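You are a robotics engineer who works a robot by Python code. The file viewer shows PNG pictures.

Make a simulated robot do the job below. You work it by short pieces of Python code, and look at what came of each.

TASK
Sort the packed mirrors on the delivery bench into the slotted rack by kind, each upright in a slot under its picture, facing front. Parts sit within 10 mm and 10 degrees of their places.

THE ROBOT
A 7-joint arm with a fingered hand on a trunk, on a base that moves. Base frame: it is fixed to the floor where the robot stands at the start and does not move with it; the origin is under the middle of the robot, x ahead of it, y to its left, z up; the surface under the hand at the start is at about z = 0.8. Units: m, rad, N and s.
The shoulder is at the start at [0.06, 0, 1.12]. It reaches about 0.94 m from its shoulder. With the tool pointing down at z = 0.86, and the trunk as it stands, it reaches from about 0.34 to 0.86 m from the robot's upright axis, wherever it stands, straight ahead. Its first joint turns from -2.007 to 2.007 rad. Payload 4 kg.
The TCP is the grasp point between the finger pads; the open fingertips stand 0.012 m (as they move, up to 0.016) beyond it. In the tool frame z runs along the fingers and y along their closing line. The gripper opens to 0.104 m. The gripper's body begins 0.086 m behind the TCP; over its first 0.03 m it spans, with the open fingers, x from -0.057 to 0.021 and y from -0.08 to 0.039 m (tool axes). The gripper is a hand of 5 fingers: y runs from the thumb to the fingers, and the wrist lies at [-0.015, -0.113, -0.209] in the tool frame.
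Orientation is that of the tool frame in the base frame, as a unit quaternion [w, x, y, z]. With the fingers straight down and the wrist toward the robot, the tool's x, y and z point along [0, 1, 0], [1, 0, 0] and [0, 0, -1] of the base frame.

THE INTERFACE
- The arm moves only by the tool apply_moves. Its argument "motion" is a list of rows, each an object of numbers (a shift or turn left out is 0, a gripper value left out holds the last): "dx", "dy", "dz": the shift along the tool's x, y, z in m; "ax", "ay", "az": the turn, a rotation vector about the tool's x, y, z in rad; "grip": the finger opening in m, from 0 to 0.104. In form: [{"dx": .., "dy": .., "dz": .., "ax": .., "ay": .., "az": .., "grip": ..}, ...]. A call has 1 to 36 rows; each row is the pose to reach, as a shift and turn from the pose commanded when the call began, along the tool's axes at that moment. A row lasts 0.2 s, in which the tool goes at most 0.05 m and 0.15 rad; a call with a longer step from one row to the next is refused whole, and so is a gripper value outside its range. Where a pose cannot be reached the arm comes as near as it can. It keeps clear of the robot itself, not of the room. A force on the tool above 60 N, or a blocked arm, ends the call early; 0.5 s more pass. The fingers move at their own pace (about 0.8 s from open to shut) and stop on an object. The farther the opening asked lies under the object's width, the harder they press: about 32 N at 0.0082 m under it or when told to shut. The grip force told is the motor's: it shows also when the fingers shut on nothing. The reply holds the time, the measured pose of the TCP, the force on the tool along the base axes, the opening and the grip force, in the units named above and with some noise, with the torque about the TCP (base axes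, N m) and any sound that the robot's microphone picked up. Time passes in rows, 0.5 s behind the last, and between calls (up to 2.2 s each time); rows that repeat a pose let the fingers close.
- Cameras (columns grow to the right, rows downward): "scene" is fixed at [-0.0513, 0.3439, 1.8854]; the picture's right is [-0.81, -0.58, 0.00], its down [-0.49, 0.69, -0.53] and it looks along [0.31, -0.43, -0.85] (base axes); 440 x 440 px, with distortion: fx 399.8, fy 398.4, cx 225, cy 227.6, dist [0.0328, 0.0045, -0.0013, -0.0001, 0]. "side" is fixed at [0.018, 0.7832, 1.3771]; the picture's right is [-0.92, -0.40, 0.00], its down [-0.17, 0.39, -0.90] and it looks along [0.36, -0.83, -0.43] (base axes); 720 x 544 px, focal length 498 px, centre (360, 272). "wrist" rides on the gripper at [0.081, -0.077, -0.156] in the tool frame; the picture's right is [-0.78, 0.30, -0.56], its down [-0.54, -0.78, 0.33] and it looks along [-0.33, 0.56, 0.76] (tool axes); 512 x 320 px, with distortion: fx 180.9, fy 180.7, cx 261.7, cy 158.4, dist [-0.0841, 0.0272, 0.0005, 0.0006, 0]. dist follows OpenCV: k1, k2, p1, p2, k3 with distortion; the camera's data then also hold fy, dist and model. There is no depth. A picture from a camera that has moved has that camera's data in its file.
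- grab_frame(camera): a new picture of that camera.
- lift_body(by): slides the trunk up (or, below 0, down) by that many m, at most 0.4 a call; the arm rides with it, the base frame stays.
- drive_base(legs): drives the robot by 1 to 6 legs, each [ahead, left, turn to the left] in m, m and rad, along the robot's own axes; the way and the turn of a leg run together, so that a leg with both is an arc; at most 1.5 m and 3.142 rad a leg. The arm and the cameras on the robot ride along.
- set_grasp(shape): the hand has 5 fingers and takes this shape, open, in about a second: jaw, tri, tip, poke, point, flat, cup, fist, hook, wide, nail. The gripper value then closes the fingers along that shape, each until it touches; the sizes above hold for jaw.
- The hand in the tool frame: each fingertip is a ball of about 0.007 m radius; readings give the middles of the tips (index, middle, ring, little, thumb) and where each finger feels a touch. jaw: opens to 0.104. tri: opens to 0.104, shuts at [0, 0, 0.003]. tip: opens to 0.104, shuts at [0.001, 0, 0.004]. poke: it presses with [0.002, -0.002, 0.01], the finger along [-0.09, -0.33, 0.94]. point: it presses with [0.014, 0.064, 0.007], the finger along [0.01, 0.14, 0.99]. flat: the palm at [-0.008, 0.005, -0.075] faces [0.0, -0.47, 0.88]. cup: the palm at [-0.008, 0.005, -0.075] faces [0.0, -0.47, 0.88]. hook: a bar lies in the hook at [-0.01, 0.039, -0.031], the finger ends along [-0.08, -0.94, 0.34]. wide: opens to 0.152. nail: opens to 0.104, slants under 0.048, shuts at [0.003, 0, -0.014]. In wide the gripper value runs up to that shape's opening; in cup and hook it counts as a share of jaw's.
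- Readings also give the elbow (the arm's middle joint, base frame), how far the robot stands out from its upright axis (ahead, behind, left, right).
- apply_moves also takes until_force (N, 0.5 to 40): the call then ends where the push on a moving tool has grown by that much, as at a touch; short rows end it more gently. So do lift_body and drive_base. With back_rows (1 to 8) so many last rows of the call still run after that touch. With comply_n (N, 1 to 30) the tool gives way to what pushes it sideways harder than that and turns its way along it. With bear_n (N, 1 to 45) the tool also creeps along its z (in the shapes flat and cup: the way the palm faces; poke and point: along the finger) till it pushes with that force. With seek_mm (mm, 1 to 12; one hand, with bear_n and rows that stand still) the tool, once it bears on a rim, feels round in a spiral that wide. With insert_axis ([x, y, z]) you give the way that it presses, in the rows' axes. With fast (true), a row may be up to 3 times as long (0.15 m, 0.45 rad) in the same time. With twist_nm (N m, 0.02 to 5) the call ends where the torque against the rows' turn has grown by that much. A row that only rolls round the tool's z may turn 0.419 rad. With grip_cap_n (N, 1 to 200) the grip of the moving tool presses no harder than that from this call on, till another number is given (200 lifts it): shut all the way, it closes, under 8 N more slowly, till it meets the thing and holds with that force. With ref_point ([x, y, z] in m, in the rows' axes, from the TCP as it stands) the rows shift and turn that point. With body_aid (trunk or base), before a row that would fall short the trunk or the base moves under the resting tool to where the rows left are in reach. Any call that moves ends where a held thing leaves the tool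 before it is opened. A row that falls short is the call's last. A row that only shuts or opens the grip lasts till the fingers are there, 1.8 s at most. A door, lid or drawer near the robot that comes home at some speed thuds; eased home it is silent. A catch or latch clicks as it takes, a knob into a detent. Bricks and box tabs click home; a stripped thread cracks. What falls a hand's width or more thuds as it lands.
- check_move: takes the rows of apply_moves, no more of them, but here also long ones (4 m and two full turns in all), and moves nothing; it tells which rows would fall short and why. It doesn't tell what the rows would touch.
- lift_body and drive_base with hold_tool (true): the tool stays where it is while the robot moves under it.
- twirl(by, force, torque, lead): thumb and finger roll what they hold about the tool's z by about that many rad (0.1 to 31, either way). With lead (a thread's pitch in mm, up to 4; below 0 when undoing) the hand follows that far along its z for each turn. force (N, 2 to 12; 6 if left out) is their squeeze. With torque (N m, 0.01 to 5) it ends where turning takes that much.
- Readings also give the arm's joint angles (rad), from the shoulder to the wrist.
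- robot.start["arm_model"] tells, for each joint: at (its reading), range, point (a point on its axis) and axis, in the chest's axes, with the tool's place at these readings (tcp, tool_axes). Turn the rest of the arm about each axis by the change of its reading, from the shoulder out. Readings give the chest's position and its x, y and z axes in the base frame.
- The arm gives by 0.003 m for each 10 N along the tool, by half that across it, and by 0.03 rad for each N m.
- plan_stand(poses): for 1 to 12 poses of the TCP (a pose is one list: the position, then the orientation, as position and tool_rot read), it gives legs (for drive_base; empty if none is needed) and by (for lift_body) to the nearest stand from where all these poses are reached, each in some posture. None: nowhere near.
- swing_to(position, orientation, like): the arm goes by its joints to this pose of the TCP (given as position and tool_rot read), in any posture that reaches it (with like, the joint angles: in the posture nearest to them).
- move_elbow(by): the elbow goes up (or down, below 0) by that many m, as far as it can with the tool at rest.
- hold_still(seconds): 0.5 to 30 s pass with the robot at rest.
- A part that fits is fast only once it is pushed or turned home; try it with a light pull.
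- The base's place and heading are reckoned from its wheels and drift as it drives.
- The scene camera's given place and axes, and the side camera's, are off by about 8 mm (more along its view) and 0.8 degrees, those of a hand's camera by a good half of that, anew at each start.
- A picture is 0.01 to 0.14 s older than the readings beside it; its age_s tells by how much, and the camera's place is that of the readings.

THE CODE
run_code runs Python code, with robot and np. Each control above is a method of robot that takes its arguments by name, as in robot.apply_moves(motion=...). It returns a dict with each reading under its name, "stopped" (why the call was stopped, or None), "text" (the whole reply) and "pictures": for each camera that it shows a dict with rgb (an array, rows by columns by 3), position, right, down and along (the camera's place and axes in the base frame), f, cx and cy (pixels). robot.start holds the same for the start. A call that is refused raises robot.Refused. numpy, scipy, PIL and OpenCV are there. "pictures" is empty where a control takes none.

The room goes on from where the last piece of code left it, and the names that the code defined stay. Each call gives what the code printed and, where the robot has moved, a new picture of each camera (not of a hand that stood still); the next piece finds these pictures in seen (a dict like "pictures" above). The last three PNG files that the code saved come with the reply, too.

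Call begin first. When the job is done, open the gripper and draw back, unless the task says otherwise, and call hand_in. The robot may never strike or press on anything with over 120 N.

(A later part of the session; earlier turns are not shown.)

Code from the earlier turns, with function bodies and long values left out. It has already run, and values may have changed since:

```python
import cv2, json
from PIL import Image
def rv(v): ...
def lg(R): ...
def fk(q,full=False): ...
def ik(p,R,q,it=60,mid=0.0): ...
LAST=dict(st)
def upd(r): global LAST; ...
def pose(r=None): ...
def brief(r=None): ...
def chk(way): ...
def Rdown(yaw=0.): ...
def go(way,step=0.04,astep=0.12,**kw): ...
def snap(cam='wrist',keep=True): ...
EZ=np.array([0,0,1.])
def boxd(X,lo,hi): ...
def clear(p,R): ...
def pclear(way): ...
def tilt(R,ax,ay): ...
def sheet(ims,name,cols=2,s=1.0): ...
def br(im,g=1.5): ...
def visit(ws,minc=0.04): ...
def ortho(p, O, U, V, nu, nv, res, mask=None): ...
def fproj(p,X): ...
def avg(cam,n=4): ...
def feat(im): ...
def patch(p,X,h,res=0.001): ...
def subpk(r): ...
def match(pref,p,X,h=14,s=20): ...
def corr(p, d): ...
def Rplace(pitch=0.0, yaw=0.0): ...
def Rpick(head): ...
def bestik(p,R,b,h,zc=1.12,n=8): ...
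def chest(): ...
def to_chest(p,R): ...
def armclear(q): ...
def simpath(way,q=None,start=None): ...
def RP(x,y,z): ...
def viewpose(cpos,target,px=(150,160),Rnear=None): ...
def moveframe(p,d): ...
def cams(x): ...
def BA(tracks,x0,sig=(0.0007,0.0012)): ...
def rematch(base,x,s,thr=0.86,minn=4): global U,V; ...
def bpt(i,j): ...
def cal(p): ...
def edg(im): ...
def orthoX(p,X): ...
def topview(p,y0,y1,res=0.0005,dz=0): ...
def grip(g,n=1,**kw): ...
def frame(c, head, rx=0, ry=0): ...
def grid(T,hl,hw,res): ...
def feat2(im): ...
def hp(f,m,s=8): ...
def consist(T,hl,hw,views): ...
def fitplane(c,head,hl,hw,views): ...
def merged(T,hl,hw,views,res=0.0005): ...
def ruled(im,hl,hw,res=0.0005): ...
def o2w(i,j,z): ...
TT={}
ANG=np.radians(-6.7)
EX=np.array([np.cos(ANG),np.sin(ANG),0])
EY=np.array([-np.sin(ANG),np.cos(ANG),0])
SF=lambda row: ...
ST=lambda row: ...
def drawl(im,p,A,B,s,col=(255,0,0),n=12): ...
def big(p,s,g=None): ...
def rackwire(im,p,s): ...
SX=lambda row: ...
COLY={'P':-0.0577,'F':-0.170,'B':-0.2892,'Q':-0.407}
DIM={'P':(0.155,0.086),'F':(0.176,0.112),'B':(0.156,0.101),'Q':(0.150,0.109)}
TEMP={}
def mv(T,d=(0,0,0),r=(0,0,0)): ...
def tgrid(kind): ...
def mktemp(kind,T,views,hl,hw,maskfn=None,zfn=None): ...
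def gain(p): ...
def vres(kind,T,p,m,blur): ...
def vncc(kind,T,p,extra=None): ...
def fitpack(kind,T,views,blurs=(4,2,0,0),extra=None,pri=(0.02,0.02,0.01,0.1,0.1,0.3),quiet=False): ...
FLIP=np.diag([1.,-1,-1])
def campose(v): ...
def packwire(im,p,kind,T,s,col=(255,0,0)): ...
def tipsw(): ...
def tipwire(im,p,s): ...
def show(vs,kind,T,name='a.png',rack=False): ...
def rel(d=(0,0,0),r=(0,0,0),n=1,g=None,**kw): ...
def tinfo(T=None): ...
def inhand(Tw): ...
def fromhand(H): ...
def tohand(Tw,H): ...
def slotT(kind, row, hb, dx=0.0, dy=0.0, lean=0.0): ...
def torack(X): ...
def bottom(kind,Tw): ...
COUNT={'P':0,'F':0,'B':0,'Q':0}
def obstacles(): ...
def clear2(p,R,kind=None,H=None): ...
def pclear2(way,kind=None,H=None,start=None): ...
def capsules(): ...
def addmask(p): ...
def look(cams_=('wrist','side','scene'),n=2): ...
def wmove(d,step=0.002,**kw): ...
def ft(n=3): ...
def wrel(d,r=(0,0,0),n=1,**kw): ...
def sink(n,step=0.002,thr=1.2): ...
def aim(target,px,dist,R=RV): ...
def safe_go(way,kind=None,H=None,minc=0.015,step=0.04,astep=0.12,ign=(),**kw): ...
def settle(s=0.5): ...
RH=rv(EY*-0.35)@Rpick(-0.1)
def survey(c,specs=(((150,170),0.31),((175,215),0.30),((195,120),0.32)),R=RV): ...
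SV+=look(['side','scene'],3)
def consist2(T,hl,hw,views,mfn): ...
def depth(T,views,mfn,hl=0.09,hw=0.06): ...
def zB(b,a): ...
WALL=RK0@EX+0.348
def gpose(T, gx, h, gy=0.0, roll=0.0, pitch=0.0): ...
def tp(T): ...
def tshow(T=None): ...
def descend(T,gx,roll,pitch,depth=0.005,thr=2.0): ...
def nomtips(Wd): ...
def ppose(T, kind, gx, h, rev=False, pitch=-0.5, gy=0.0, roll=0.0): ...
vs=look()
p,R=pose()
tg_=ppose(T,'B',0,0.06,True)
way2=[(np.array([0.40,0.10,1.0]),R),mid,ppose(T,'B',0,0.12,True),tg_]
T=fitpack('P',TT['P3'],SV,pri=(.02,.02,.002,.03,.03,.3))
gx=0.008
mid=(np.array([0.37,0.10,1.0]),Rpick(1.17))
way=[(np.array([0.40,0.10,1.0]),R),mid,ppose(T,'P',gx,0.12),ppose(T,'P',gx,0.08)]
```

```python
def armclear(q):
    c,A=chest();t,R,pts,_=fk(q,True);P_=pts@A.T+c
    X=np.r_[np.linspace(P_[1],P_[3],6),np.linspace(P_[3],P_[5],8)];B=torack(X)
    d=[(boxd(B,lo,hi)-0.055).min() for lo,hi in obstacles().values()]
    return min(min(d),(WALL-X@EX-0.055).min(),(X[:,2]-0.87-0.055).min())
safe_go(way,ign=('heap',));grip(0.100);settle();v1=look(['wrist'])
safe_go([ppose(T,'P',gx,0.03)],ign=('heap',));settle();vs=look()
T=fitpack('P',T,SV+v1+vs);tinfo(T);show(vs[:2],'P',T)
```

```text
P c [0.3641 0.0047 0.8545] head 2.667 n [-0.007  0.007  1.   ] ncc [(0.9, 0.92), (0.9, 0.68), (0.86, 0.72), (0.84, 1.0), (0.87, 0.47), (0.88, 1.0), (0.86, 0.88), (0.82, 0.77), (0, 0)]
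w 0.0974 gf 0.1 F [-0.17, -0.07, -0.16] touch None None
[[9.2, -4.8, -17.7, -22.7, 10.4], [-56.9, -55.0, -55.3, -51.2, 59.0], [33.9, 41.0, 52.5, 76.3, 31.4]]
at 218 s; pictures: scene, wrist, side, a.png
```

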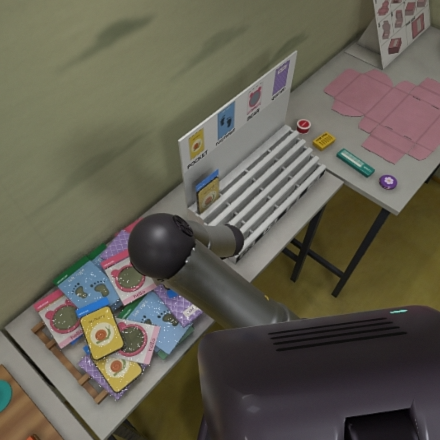

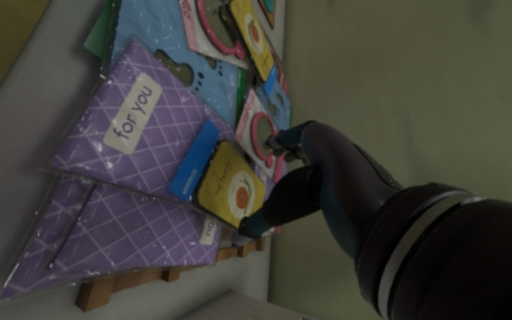

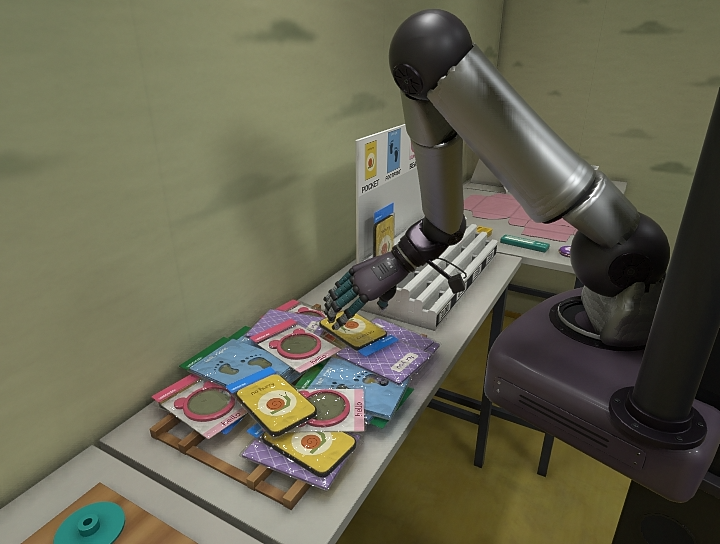

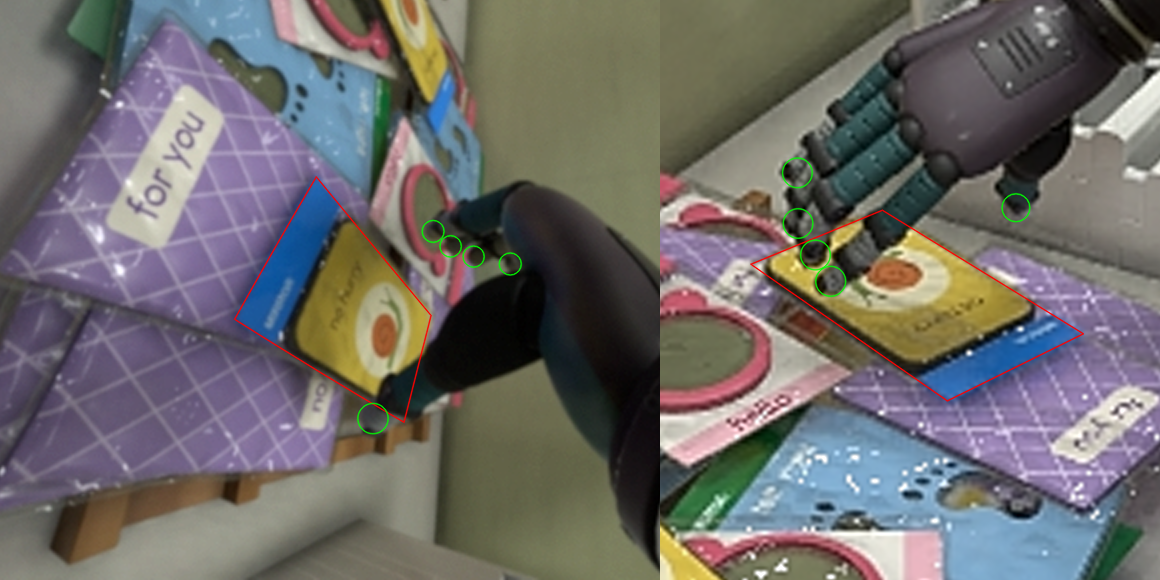

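```python
def lower(T,kind,gx,h=-0.002,thr=2.0,**kw):
    go([ppose(T,kind,gx,0.008,**kw)],step=0.012,astep=0.06);settle()
    r=go([ppose(T,kind,gx,h,**kw)],step=0.001,until_force=thr);settle();print('touch' if r['stopped'] else 'free',end=' ');tshow(T)
lower(T,'P',gx,pitch=-0.6)
grip(0.072,grip_cap_n=16);settle(0.8);tshow(T);H0=inhand(T)
for i in range(4):
    wrel(EZ*(0.002 if i<2 else 0.005));settle();tshow(T)
wrel(EZ*0.02,n=3);settle();tshow()
vs=look();T1=fitpack('P',fromhand(H0),vs,blurs=(3,1.5,0,0),pri=(.01,.01,.01,.15,.2,.15));H=inhand(T1)
settle(3.0);tshow()
vs=look();T1=fitpack('P',fromhand(H),vs,blurs=(3,1.5,0,0),pri=(.01,.01,.01,.15,.2,.15));H=inhand(T1)
show(vs[:2],'P',T1)
```

```text
touch w0.0958 g0.1 Fz1.8 i 57.5,3.6 >4.9,4.9 | m 56.6,4.2 | r 58.1,0.4 | t -58.3,1.7 h[ 5.2 13.6 26.2  4.5]
w0.0644 g2.4 Fz3.2 i 39.5,3.4 >1.5,5.7 | m 34.9,4.6 | r 35.4,-0.5 | t -40.0,3.1 >-0.8,6.1 h[ 6.5 14.3 27.8  7.2]
in hand: centre [ 1.   0.4 12.1] rot [ 0.033  0.6   -0.05 ]
w0.0684 g1.2 Fz1.1 i 42.6,4.2 >0.1,4.8 | m 43.1,4.1 | r 44.3,0.6 | t -42.8,3.4 >0.9,5.2 h[ 5.5 15.3 26.9  5.8]
w0.0722 g0.0 Fz0.4 i 43.2,3.2 | m 43.1,4.1 | r 44.3,0.6 | t -44.2,2.7 h[ 9.  18.5 30.1  8.9]
w0.0722 g0.0 Fz0.5 i 43.2,3.2 | m 43.1,4.1 | r 44.3,0.6 | t -44.2,2.7 h[12.3 21.8 33.4 12.3]
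w0.0723 g0.1 Fz-0.0 i 43.2,3.2 | m 43.1,4.1 | r 44.3,0.6 | t -44.2,2.7 h[17.8 27.2 38.8 17.7]
w0.0723 g0.0 Fz0.1 i 43.2,3.2 | m 43.1,4.1 | r 44.3,0.6 | t -44.2,2.7 
P c [0.3609 0.0081 0.8847] head 2.725 n [ 0.052 -0.127  0.991] ncc [(0.02, 0.78), (-0.05, 0.65), (0, 0)]
in hand: centre [ 5.3  1.5 12.6] rot [-0.073  0.714 -0.072]
w0.0723 g0.1 Fz0.0 i 43.2,3.2 | m 43.1,4.1 | r 44.3,0.6 | t -44.2,2.7 
P c [0.3603 0.0094 0.8858] head 2.744 n [ 0.055 -0.232  0.971] ncc [(0.07, 0.79), (-0.07, 0.65), (0, 0)]
in hand: centre [ 5.6  2.3 11. ] rot [-0.169  0.763 -0.051]
at 233 s; pictures: scene, wrist, side, a.png
```

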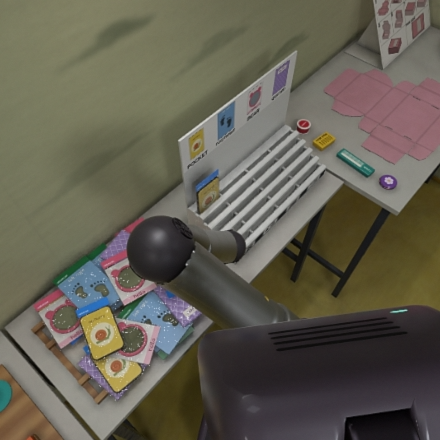

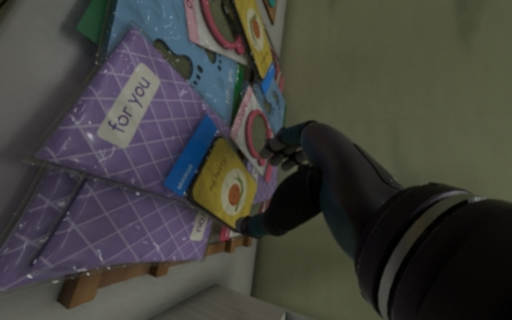

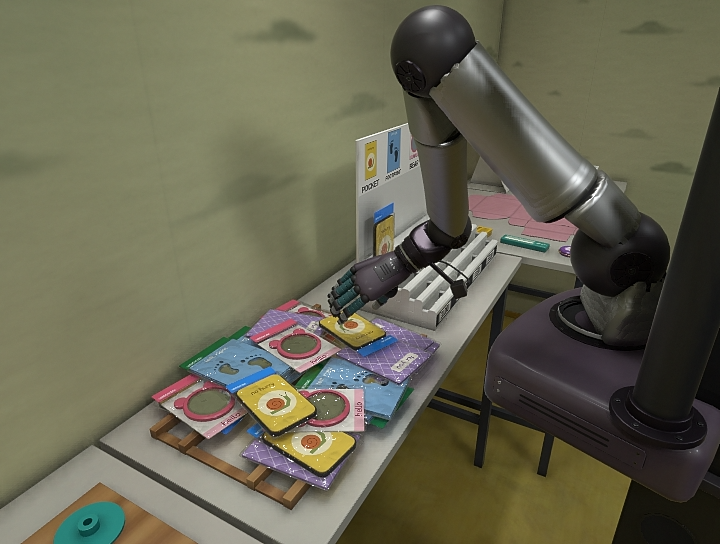

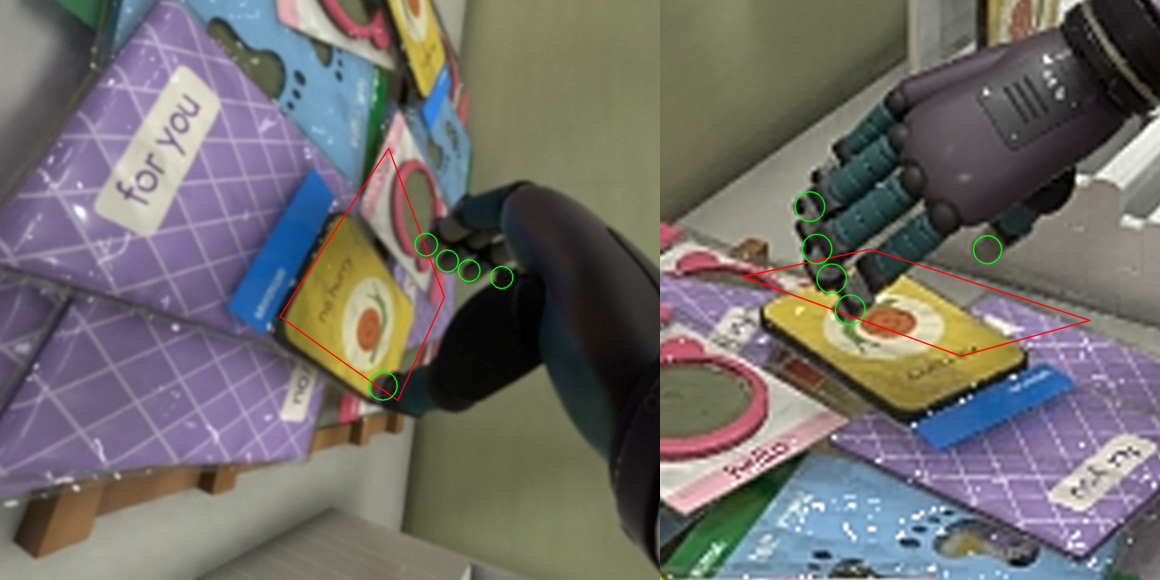

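```python
grip(0.098);wrel(EZ*0.03,n=2);settle();vs=look()
T=fitpack('P',T,vs,pri=(.02,.02,.001,.02,.02,.3))
TB=fitpack('B',frame((0.4554,0.0883,0.8543),-0.382),vs,pri=(.02,.02,.001,.02,.02,.3))
def plan(T,kind,views,gx,op,gy=0.,rev=False,hl=0.1,hw=0.09,res=0.0005):
    im=ruled(merged(T,hl,hw,views,res),hl,hw,res)
    def px(x_,y_): return (int((hw-y_)/res),int((hl-x_)/res))
    L,Wd=DIM[kind];cv2.rectangle(im,px(L/2,Wd/2),px(-L/2,-Wd/2),(255,0,0),1)
    for s in(1,-1): cv2.circle(im,px(gx,gy+s*(op/2+0.007)),int(0.007/res),(0,255,0),1)
    return im
sheet([plan(T,'P',vs[:1],0.008,0.098,0.003),plan(T,'P',vs[1:2],0.008,0.098,0.003)],'a.png',2,1)
print(T[1].T@(TB[0]+TB[1]@np.array([-0.0785,-0.051,0])-T[0]),T[1].T@(TB[0]+TB[1]@np.array([-0.03,-0.051,0])-T[0]))
```

```text
P c [0.3667 0.0042 0.8538] head 2.650 n [-0.009  0.013  1.   ] ncc [(0.9, 1.0), (0.83, 0.98), (0, 0)]
B c [0.456  0.0878 0.8541] head -0.379 n [-0.009  0.01   1.   ] ncc [(0.77, 0.92), (0.81, 1.0), (0.93, 0.76)]
[ 0.0331 -0.0564  0.0006] [-0.0151 -0.0618  0.0005]
at 235 s; pictures: scene, wrist, side, a.png
```

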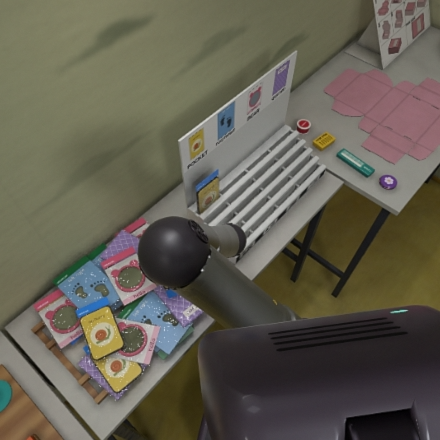

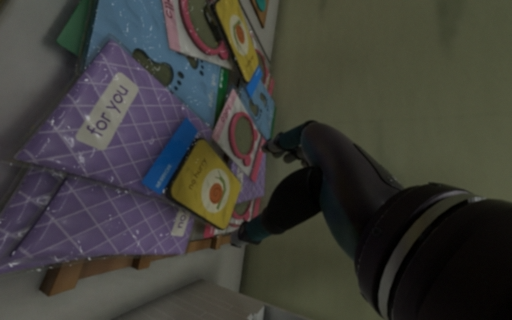

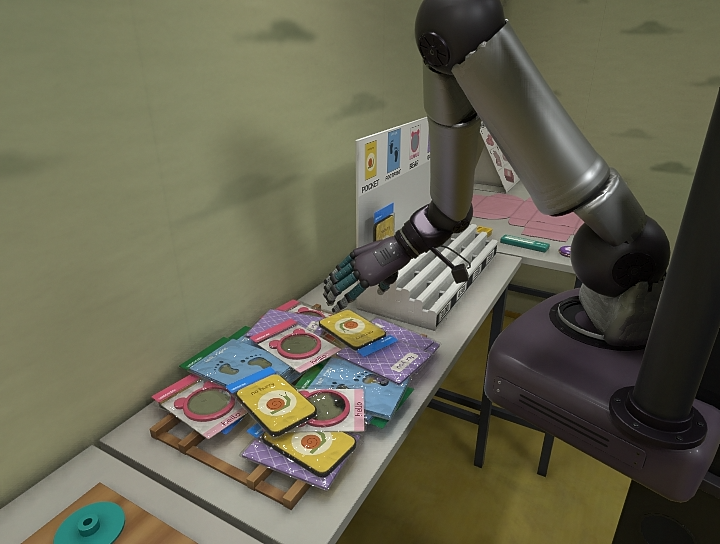

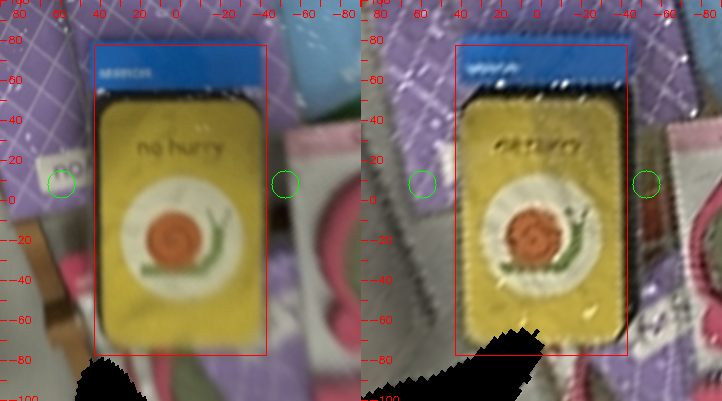

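```python
gx=0.003
go([ppose(T,'P',gx,0.03,pitch=-0.6,gy=0.005)],step=0.02)
lower(T,'P',gx,h=-0.001,pitch=-0.6,gy=0.005,thr=2.5);print(tp(T)[[0,4]])
def pinch(T,kind,under=0.014,cap=16):
    global H0,H,T1,vs
    hh=tp(T)[[0,4],2]
    assert hh.max()<0.0032,hh
    grip(DIM[kind][1]-under,grip_cap_n=cap);settle(0.8);tshow(T);H0=inhand(T)
    for i in range(3):
        wrel(T[1][:,2]*(0.002 if i<2 else 0.005));settle();tshow()
    if LAST['width']<DIM[kind][1]-under+0.002 and LAST['grip_force']<2: print('LOST');return False
    wrel(EZ*0.02,n=3);settle();tshow()
    vs=look();T1=fitpack(kind,fromhand(H0),vs,blurs=(3,1.5,0,0),pri=(.01,.01,.01,.15,.2,.15));H=inhand(T1)
    return True
if pinch(T,'P'):
    settle(3.0);tshow()
    vs=look();T1=fitpack('P',fromhand(H),vs,blurs=(1.5,0,0),pri=(.01,.01,.01,.15,.2,.15));H=inhand(T1)
    show(vs[:2],'P',T1)
```

```text
free w0.0948 g0.0 Fz-0.2 i 56.1,4.0 | m 55.7,4.2 | r 56.6,0.8 | t -57.0,1.4 h[-1.1  8.2 19.6 -0.2]
[[ 0.0038 -0.0512 -0.0011]
 [ 0.0047  0.0621 -0.0002]]
w0.0830 g15.9 Fz0.1 i 49.0,4.4 >-3.2,-0.3 | m 46.0,3.6 >0.5,8.7 | r 43.5,0.0 | t -46.5,4.3 >5.4,-1.5 h[-1.8  8.2 20.  -2.5]
in hand: centre [-0.6  5.1  4.4] rot [ 0.028  0.598 -0.051]
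w0.0829 g15.7 Fz-0.7 i 49.0,4.4 >-4.1,-0.7 | m 46.0,3.6 >0.0,9.1 | r 43.5,0.0 | t -46.5,4.3 >5.4,-1.5 
w0.0826 g16.7 Fz-0.8 i 49.0,4.4 >-3.3,-0.1 | m 45.5,4.0 >0.9,8.4 | r 43.5,0.0 | t -46.5,4.3 >5.6,-1.5 
w0.0826 g15.3 Fz-0.3 i 49.0,4.4 >-4.5,-0.2 | m 45.5,4.0 >0.4,8.4 | r 43.5,0.0 | t -46.5,4.3 >5.4,-1.6 
w0.0823 g15.6 Fz-0.8 i 47.7,3.9 >-3.7,-0.1 | m 45.5,4.0 >0.1,7.5 | r 43.5,0.0 | t -47.6,3.2 >5.2,-0.1 
P c [0.3653 0.0011 0.8836] head 2.685 n [ 0.018 -0.007  1.   ] ncc [(0.8, 0.7), (0.74, 0.55), (0, 0)]
in hand: centre [-0.3  3.8  4.8] rot [ 0.013  0.631 -0.083]
w0.0736 g10.7 Fz-0.8 i 49.4,4.1 >-4.9,0.9 | m 37.7,2.7 | r 39.0,0.2 | t -46.3,2.5 >4.7,0.9 
P c [0.3655 0.002  0.8835] head 2.693 n [ 0.072 -0.034  0.997] ncc [(0.79, 0.7), (0.71, 0.57), (0, 0)]
in hand: centre [-0.   4.7  4.8] rot [ 0.013  0.693 -0.091]
at 250 s; pictures: scene, wrist, side, a.png
```

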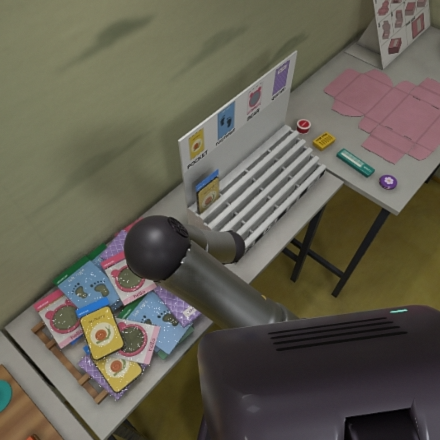

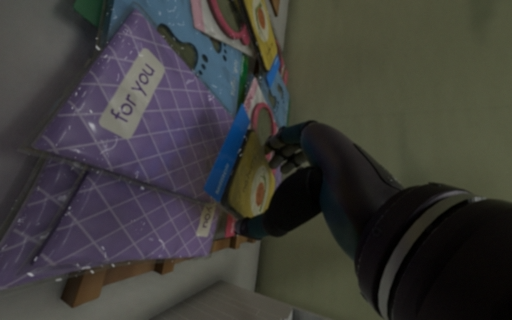

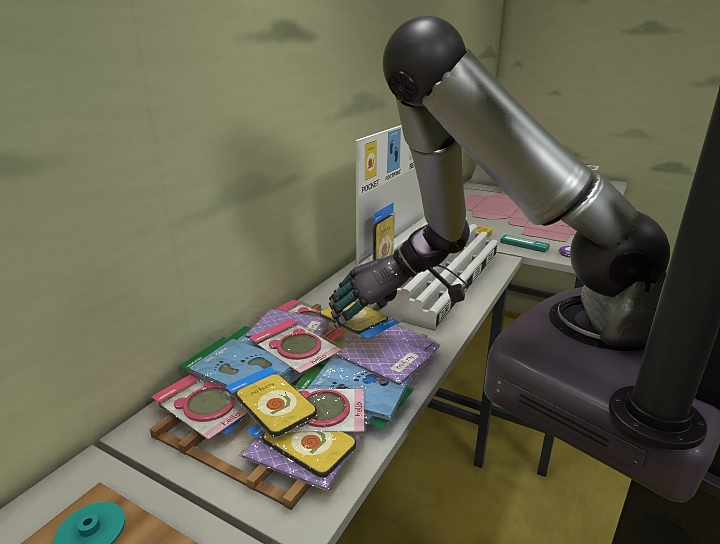

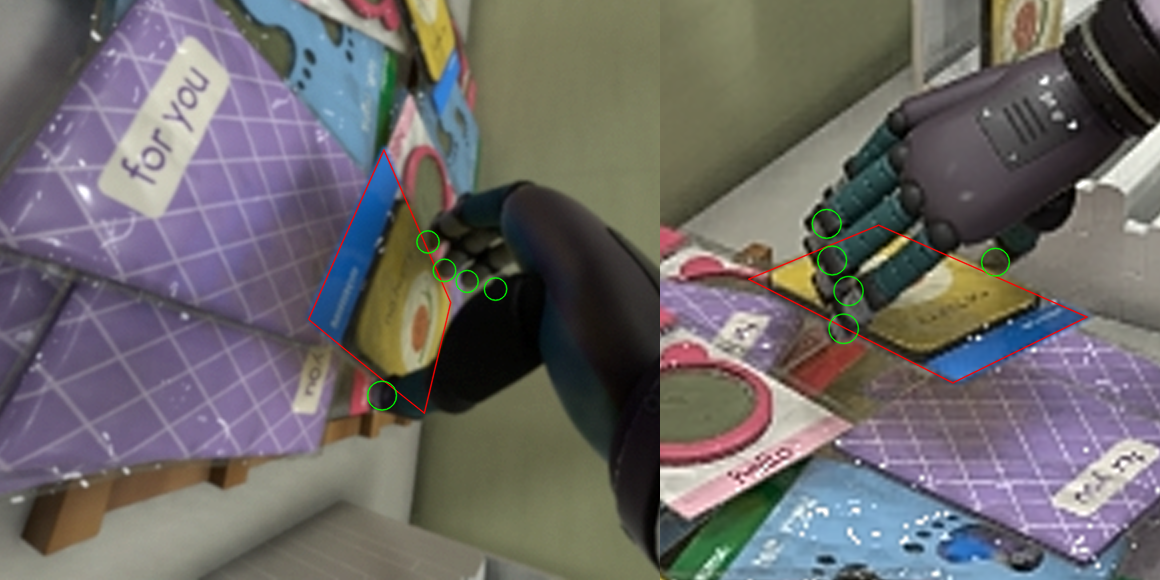

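```python
grip(0.066);settle(1.0);tshow()
def heading(T): return np.arctan2(T[1][1,0],T[1][0,0])
def flatT(c,head,tiltup=0.):
    return np.array(c,float),rv([0,0,head])@rv([0,-tiltup,0])
def carryway(kind,row,H):
    Tw=fromhand(H);h=heading(Tw)
    if h<-1.9: h+=2*np.pi
    way=[tohand((Tw[0]+EZ*max(0.0,0.95-Tw[0][2]),Tw[1]),H)]
    if h>1.3:
        way.append(tohand(flatT(RP(0.10,0.19,0.21),(h+ANG)/2+0.3,0.2),H))
    way.append(tohand(flatT(RP(0.09,0.13,0.25),ANG+(0.3 if h>1.3 else 0),0.75),H))
    way.append(tohand(flatT(RP(0.07,-0.02,0.27),ANG,1.4),H))
    dx=-0.02 if row==5 else -0.012
    way.append(tohand(slotT(kind,row,0.085,dx=dx),H))
    way.append(tohand(slotT(kind,row,0.062,dx=dx),H))
    return way
way=carryway('P',4,H);print(pclear2(way,'P',H),simpath(way));r=chk(way)
```

```text
w0.0706 g16.0 Fz-0.7 i 50.5,2.5 >-4.9,-0.3 | m 35.3,2.8 | r 38.5,0.1 | t -44.3,2.1 >4.6,0.5 
{'heap': (0.009, 0), 'rail5': (0.018, 5), 'rail4': (0.025, 5), 'P5': (0.031, 4)} (array([-0.4295,  0.4124, -0.6787,  2.3168,  0.1999, -0.4393,  1.3622]), np.float64(9.126282532317655e-05), np.float64(0.1606277092841689), np.float64(0.25517550253545007))
every row is in reach
fingertips at the last pose, as now bent (base frame): [[0.333, -0.243, 1.01], [0.324, -0.225, 0.998], [0.312, -0.225, 0.987], [0.294, -0.221, 0.983], [0.344, -0.148, 1.013]]
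at 252 s; pictures: scene, wrist, side
```

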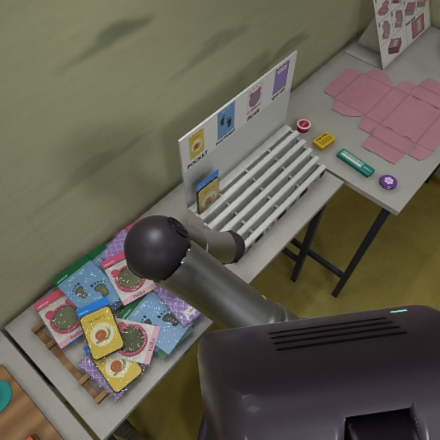

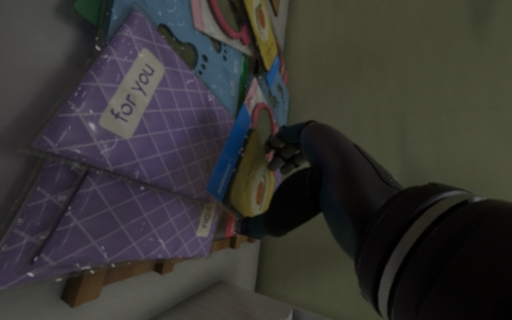

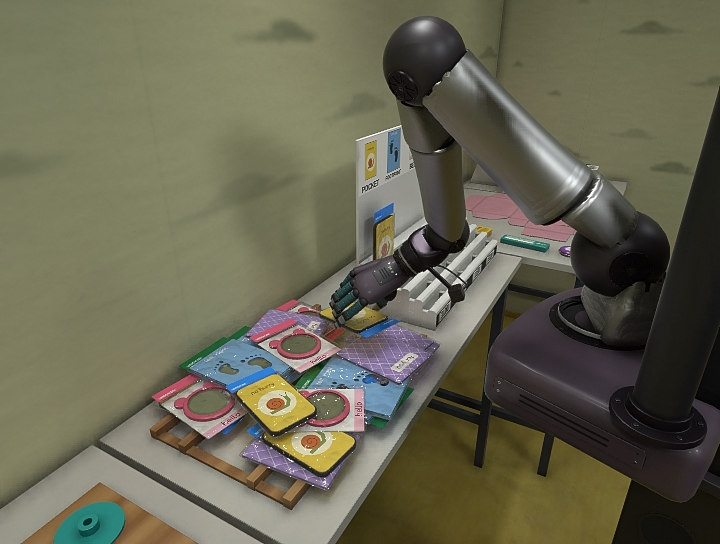

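```python
def refit(kind,wide=True,n=2):
    global H,T1,vs
    settle();vs=look(n=n)
    T1=fitpack(kind,fromhand(H),vs,blurs=(3,1.5,0,0) if wide else (1.5,0,0),pri=(.01,.01,.01,.15,.2,.15) if wide else (.004,.004,.004,.04,.08,.04),quiet=True)
    H_old=H;p,R=pose();H=(R.T@(T1[0]-p),R.T@T1[1])
    b,a=bottom(kind,T1)
    print('ncc',[vncc(kind,T1,v) for v in vs],'H',(H[0]*1000).round(1),lg(H[1]@FLIP).round(3),'bot',(b*1000).round(1),a.round(3),'g',LAST['grip_force'])
    return np.linalg.norm(lg(H_old[1].T@H[1]))
safe_go(way[:3],'P',H,ign=('heap',),step=0.03,astep=0.1);d=refit('P');assert d<0.15
way=carryway('P',4,H)[-3:]
safe_go(way,'P',H,minc=0.01,step=0.03,astep=0.1);refit('P');show(vs,'P',T1)
```

```text
ncc [(0.8, 0.67), (0.86, 0.74), (0.85, 0.36)] H [-0.6  2.   3.2] [ 0.02   0.724 -0.088] bot [ 40.4 119.6 193.8] [0.288 0.787 0.111] g 16.3
ncc [(0.58, 0.72), (0.71, 0.77), (0.64, 0.1)] H [ 2.5 -0.8  2.7] [ 0.045  0.699 -0.076] bot [103.  -51.9 133.1] [ 0.018  0.023 -0.019] g 15.5
at 262 s; pictures: scene, wrist, side, a.png
```

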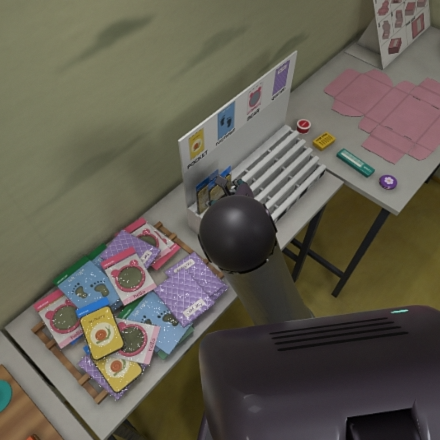

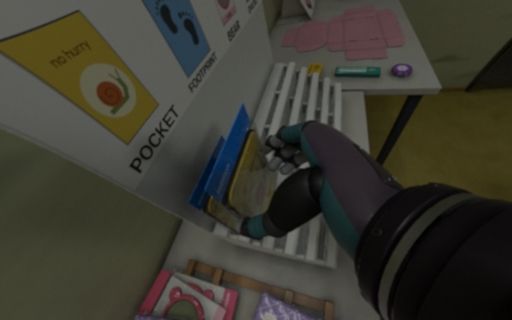

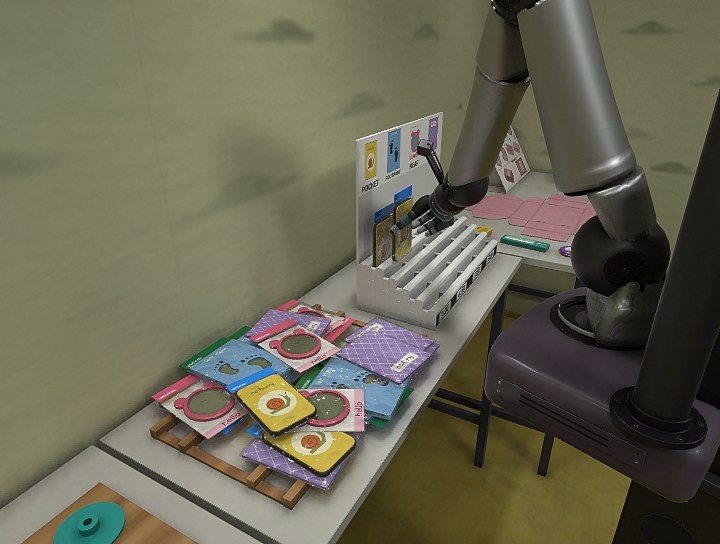

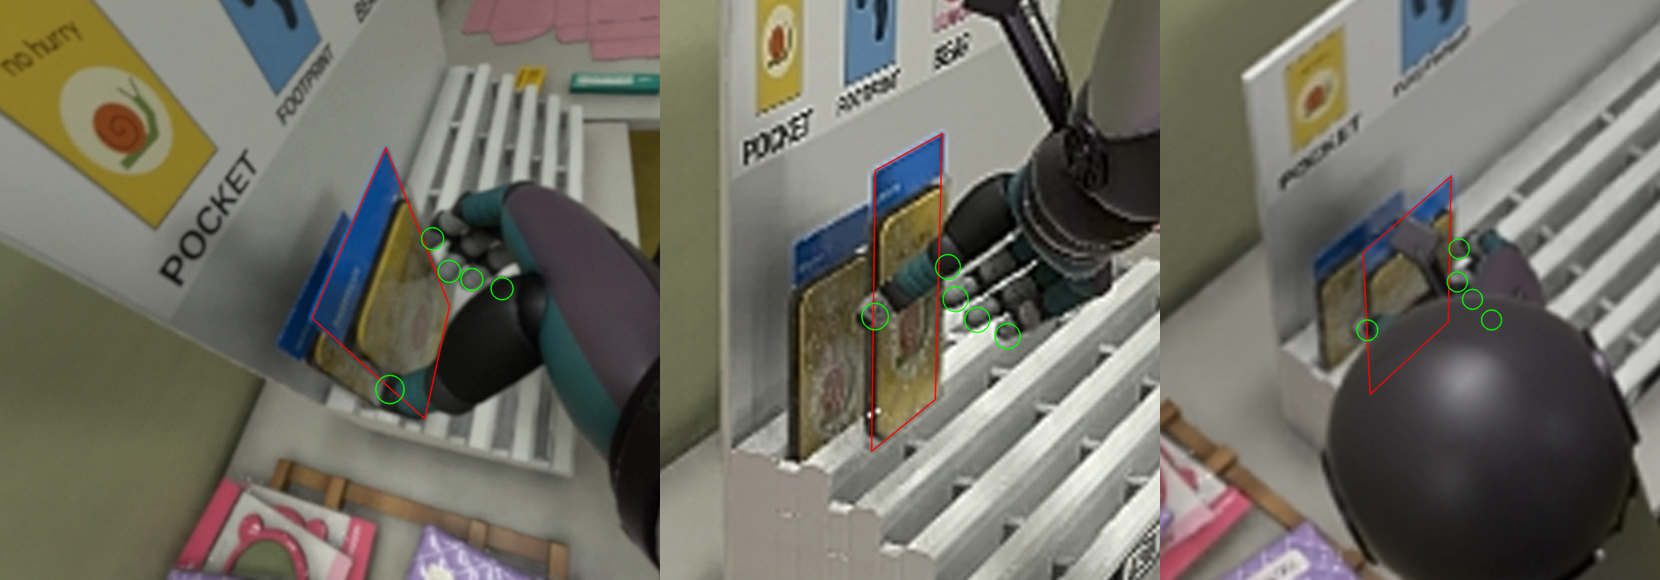

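```python
def tomouth(kind,row,hb=0.040,lean=0.,dy=0.):
    dx=0 if row==5 else -0.001
    go([tohand(slotT(kind,row,max(hb,0.052),dx=dx-0.001,lean=lean,dy=dy),H)],step=0.012,astep=0.04);refit(kind,False)
    Ta=slotT(kind,row,hb,dx=dx,lean=lean,dy=dy)
    go([tohand(Ta,H)],step=0.01,astep=0.04);refit(kind,False)
    # average prediction and new measurement
    Tm=((Ta[0]+T1[0]*1.5)/2.5,Ta[1]@rv(0.6*lg(Ta[1].T@T1[1])))
    p,R=pose();Hm=(R.T@(Tm[0]-p),R.T@Tm[1])
    go([tohand(Ta,Hm)],step=0.01,astep=0.04)
    return hb
def insert(kind,row,hb,stop_at=-0.003,tries=4):
    F0,T0=ft(4);log=[];dy=0;dx=0
    while hb>stop_at:
        s=0.002 if hb>0.02 else 0.003 if hb>0.006 else 0.0015
        wrel(-EZ*s);hb-=s;F=ft(1)[0]-F0
        if np.abs(F).max()>0.8:
            F,Tq=ft(3);F=F-F0;Tq=Tq-T0
            if F[2]>0.9:
                L=DIM[kind][0];arm=torack(fromhand(H)[0])[2]-L/2-torack(pose()[0])[2]
                ly=(Tq[0]+arm*F[1])/F[2]
                print('contact hb %.1f'%(hb*1000),F.round(2),'lever %.0f'%(ly*1000),'touch',[int(t is not None) for t in LAST['touch']])
                if hb<0.005: print(log,'seated, dx,dy',dx,dy);return True
                tries-=1
                if tries<0 or hb<0.019 or hb>0.0315 or abs(ly)<0.015: print(log,'stuck at',hb);return hb
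                c=-np.sign(ly)*0.002;wrel(EZ*0.003);hb+=0.003;wrel(EY*c);dy+=c
                continue
            c=np.clip(F[:2]*0.0009,-0.0015,0.0015)*(np.abs(F[:2])>0.5)
            if np.abs(c).max()>0: wrel(EX*c[0]+EY*c[1]);dx+=c[0];dy+=c[1]
        log.append((round(hb*1000),*[round(float(f),1) for f in F]))
    print(log,'end, dx,dy',dx,dy);return True
hb=tomouth('P',4);r=insert('P',4,hb);tshow()
vs=look();show(vs[:2],'P',fromhand(H))
```

```text
ncc [(0.57, 0.7), (0.67, 0.76), (0.72, 0.06)] H [ 1.1 -0.5  3.5] [ 0.037  0.717 -0.064] bot [116.9 -56.5 120.3] [-0.014 -0.019 -0.013] g 16.1
ncc [(0.58, 0.68), (0.66, 0.75), (0.71, 0.07)] H [0.7 0.2 2.2] [ 0.028  0.719 -0.067] bot [116.  -56.1 109. ] [-0.007 -0.005  0.006] g 15.9
contact hb 0.5 [ 0.03 -0.05  1.24] lever 36 touch [1, 0, 0, 0, 1]
[(38, 0.1, -0.1, 0.3), (36, -0.0, 0.0, -0.2), (34, 0.3, -0.1, -0.1), (32, -0.0, 0.3, -0.2), (30, -0.2, -0.1, 0.1), (28, 0.0, 0.2, 0.1), (26, 0.1, 0.2, -0.2), (24, 0.2, 0.4, 0.3), (22, -0.2, 0.5, -0.1), (20, 0.2, -0.3, -0.2), (17, 0.1, -0.1, 0.2), (14, -0.1, 0.1, -0.2), (11, 0.0, 0.0, -0.1), (8, 0.2, -0.4, -0.3), (5, -0.1, 0.1, -0.6), (3, 0.0, 0.1, -0.3), (2, -0.1, -0.2, -0.1)] seated, dx,dy 0 0
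w0.0709 g16.5 Fz0.3 i 49.3,3.6 >-5.0,0.1 | m 36.0,3.5 | r 38.5,0.1 | t -46.2,3.2 >4.6,-0.5
at 288 s; pictures: scene, wrist, side, a.png
```

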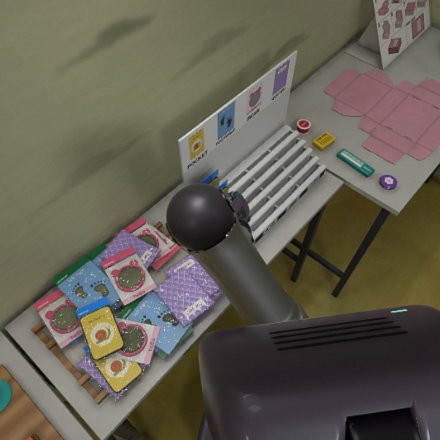

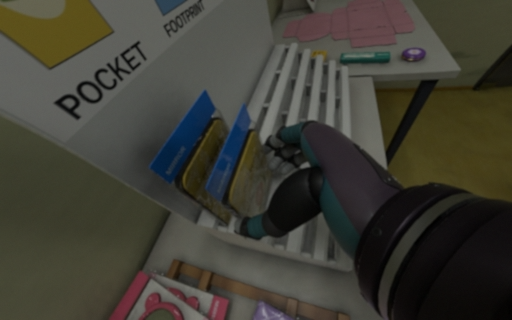

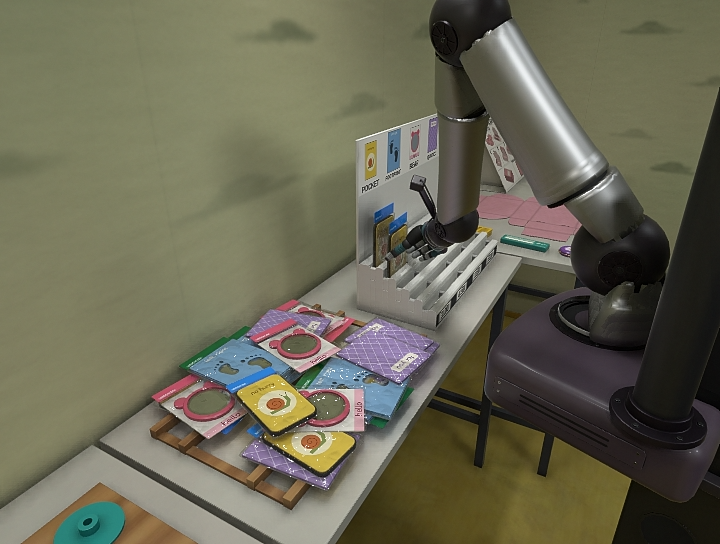

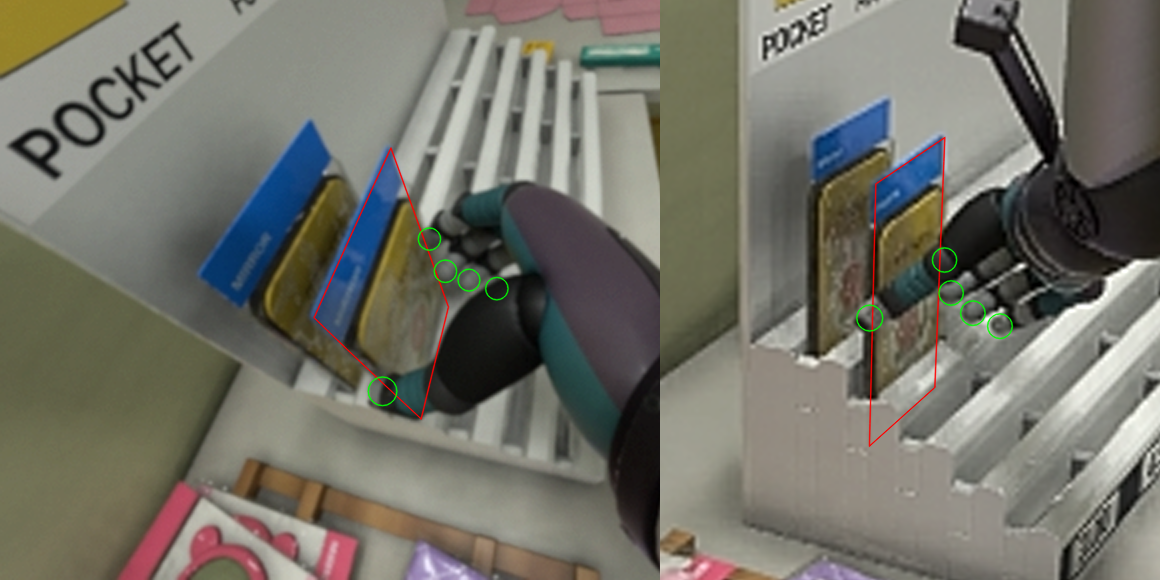

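```python
PLACED={}
def release(kind,row,extra=0.004):
    global vs
    grip(DIM[kind][1]+extra);settle();tshow()
    r=wrel(-EX*0.012+EZ*0.003,n=3);r=wrel(-EX*0.035+EZ*0.02,n=4);settle()
    COUNT[kind]=6-row;vs=look()
    Tq=fitpack(kind,slotT(kind,row,0),vs,blurs=(3,1.5,0,0),pri=(.004,.004,.003,.03,.2,.03),extra=TEMP[kind]['pts'][...,0]>-DIM[kind][0]/2+0.04,quiet=True)
    b,a=bottom(kind,Tq);PLACED[kind,row]=Tq
    print('PLACED',kind,row,'err mm',((b-[SX(row),COLY[kind],SF(row)])*1000).round(1),'deg',np.degrees(a).round(1),[vncc(kind,Tq,v,TEMP[kind]['pts'][...,0]>-0.035) for v in vs]);return Tq
def home():
    p,R=pose();b=torack(p)
    p1=RP(min(b[0],0.06),b[1],0.29)
    way=[(p1,R)]
    if b[1]<-0.12: way.append((RP(0.06,-0.06,0.29),R))
    way.append((RP(0.10,0.14,0.25),RH))
    safe_go(way);
    if LAST['elbow'][2]<1.43: upd(robot.move_elbow(by=0.15))
Tq=release('P',4);home();brief()
SV=survey((0.45,0.13,0.85));SV+=look(['side','scene'],3)
def heapmap(views,z=0.845,res=0.0005,name='a.png',packs=()):
    T_=(RP(0.15,0.27,z-0.8),rv([0,0,ANG]));hl,hw=0.215,0.28
    X=grid(T_,hl,hw,res);out=None
    for p in views[::-1]:
        im,m=orthoX(p,X);im=br(im,gain(p)*1.1)
        out=im*m[...,None] if out is None else np.where(m[...,None]>0,im,out)
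    out=np.ascontiguousarray(out)
    for v in np.arange(0,0.56,0.05):
        i=int((0.55-v)/res);cv2.line(out,(i,0),(i,8),(255,0,0),1);cv2.putText(out,'%d'%round(v*1000),(i-10,20),0,0.4,(255,0,0),1)
    for v in np.arange(-0.05,0.36,0.05):
        j=int((0.365-v)/res);cv2.line(out,(0,j),(8,j),(255,0,0),1);cv2.putText(out,'%d'%round(v*1000),(10,j+3),0,0.4,(255,0,0),1)
    for k,Tk in packs:
        L,Wd=DIM[k];c=torack(np.array([Tk[0]+Tk[1]@np.array([a*L/2,b*Wd/2,0]) for a,b in[(1,1),(1,-1),(-1,-1),(-1,1)]]))
        cv2.polylines(out,[np.c_[(0.55-c[:,1])/res,(0.365-c[:,0])/res].astype(np.int32)],True,(255,0,0),1)
    Image.fromarray(out).save(name)
heapmap([SV[2],SV[0],SV[-1]],res=0.0006)
```

```text
w0.0882 g0.0 Fz0.4 i 52.3,3.8 | m 52.1,3.1 | r 52.4,0.1 | t -53.5,3.8 
PLACED P 4 err mm [-1.8  1.4 -1.7] deg [ 0.4  0.6 -0.9] [(0.75, 0.72), (0.66, 0.69), (0, 0)]
t 297.6 p [0.3592, -0.0027, 1.0515] q [0.013, 0.984, -0.05, 0.172] F [-0.6, 0.5, -0.3] T [-0.01, 0.0, 0.01] w 0.0882 gf 0.0 stop None J [-1.581, 0.527, -1.335, 2.063, -0.262, 0.665, 1.925]
at 304 s; pictures: scene, wrist, side, a.png
```

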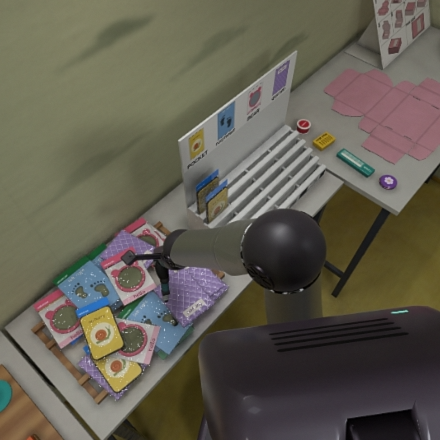

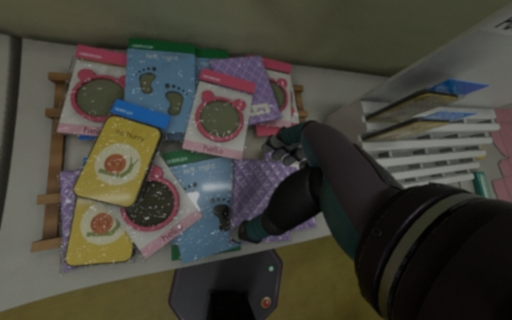

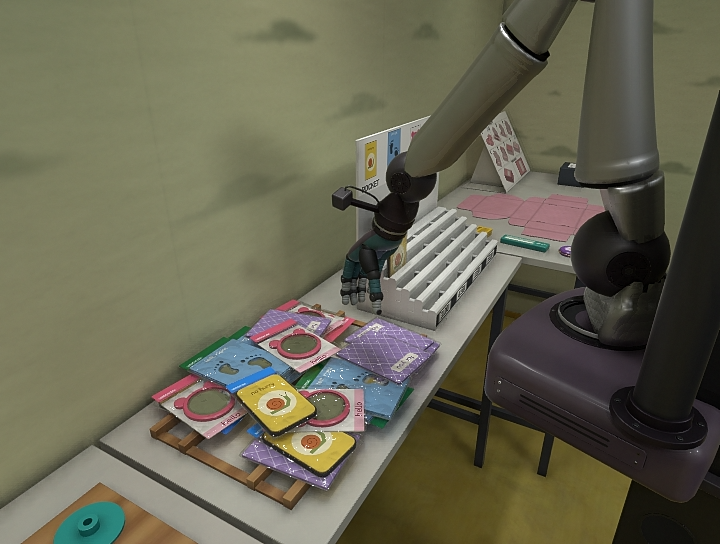

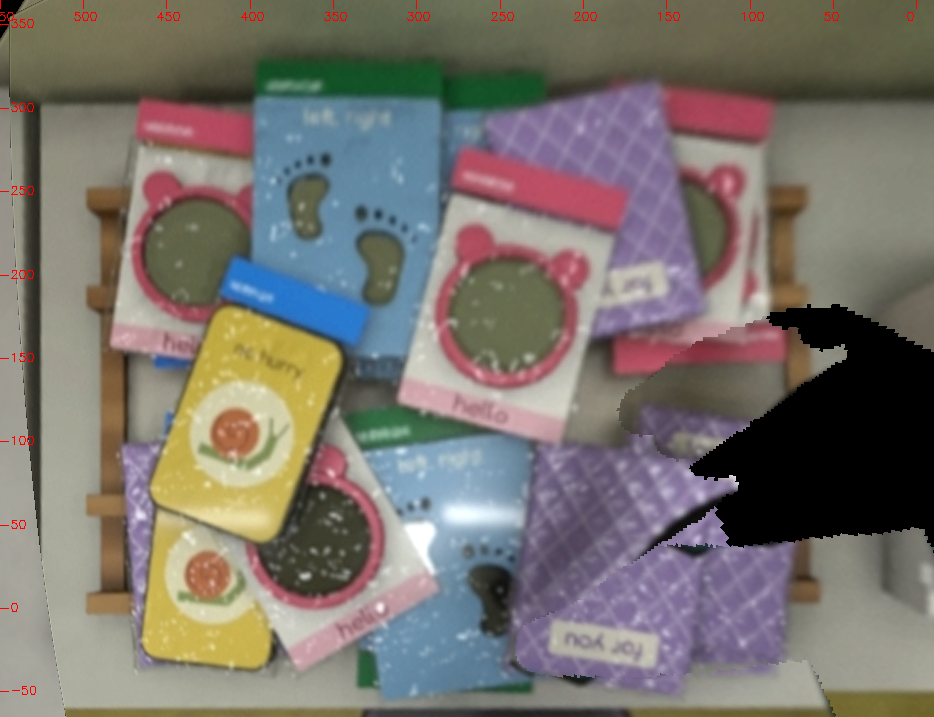

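```python
cQ=RP(0.025,0.182,0.046)
SQ=survey(cQ,specs=(((150,170),0.31),((200,110),0.32),((130,110),0.33),((170,230),0.31)));SQ+=look(['side','scene'],3)
Tq,d=fitplane(cQ,np.pi-0.12+ANG,0.062,0.042,SQ);print(Tq[0],d)
sheet([ruled(merged(Tq,0.1,0.07,vv_,0.0004),0.1,0.07,0.0004) for vv_ in (SQ[:-2],SQ[-2:-1],SQ[1:2])],'a.png',3,1.2)
```

```text
{'P4': (-0.007, 0), 'P5': (0.022, 0), 'rail5': (0.028, 0), 'rail4': (0.03, 0)} [-0.028   0.3252 -0.171   2.1032  0.4733  0.3777 -0.1797] 7.479260361218705e-05 0.14331802359555487 0.27297360954950767 every row is in reach
fingertips at the last pose, as now bent (base frame): [[0.359, -0.092, 0.946], [0.348, -0.104, 0.944], [0.338, -0.117, 0.943], [0.328, -0.132, 0.955], [0.276, -0.033, 0.977]]
skip
[0.2891 0.0468 0.8451] [-0.0009  0.0034 -0.0037]
at 310 s; pictures: scene, wrist, side, a.png
```

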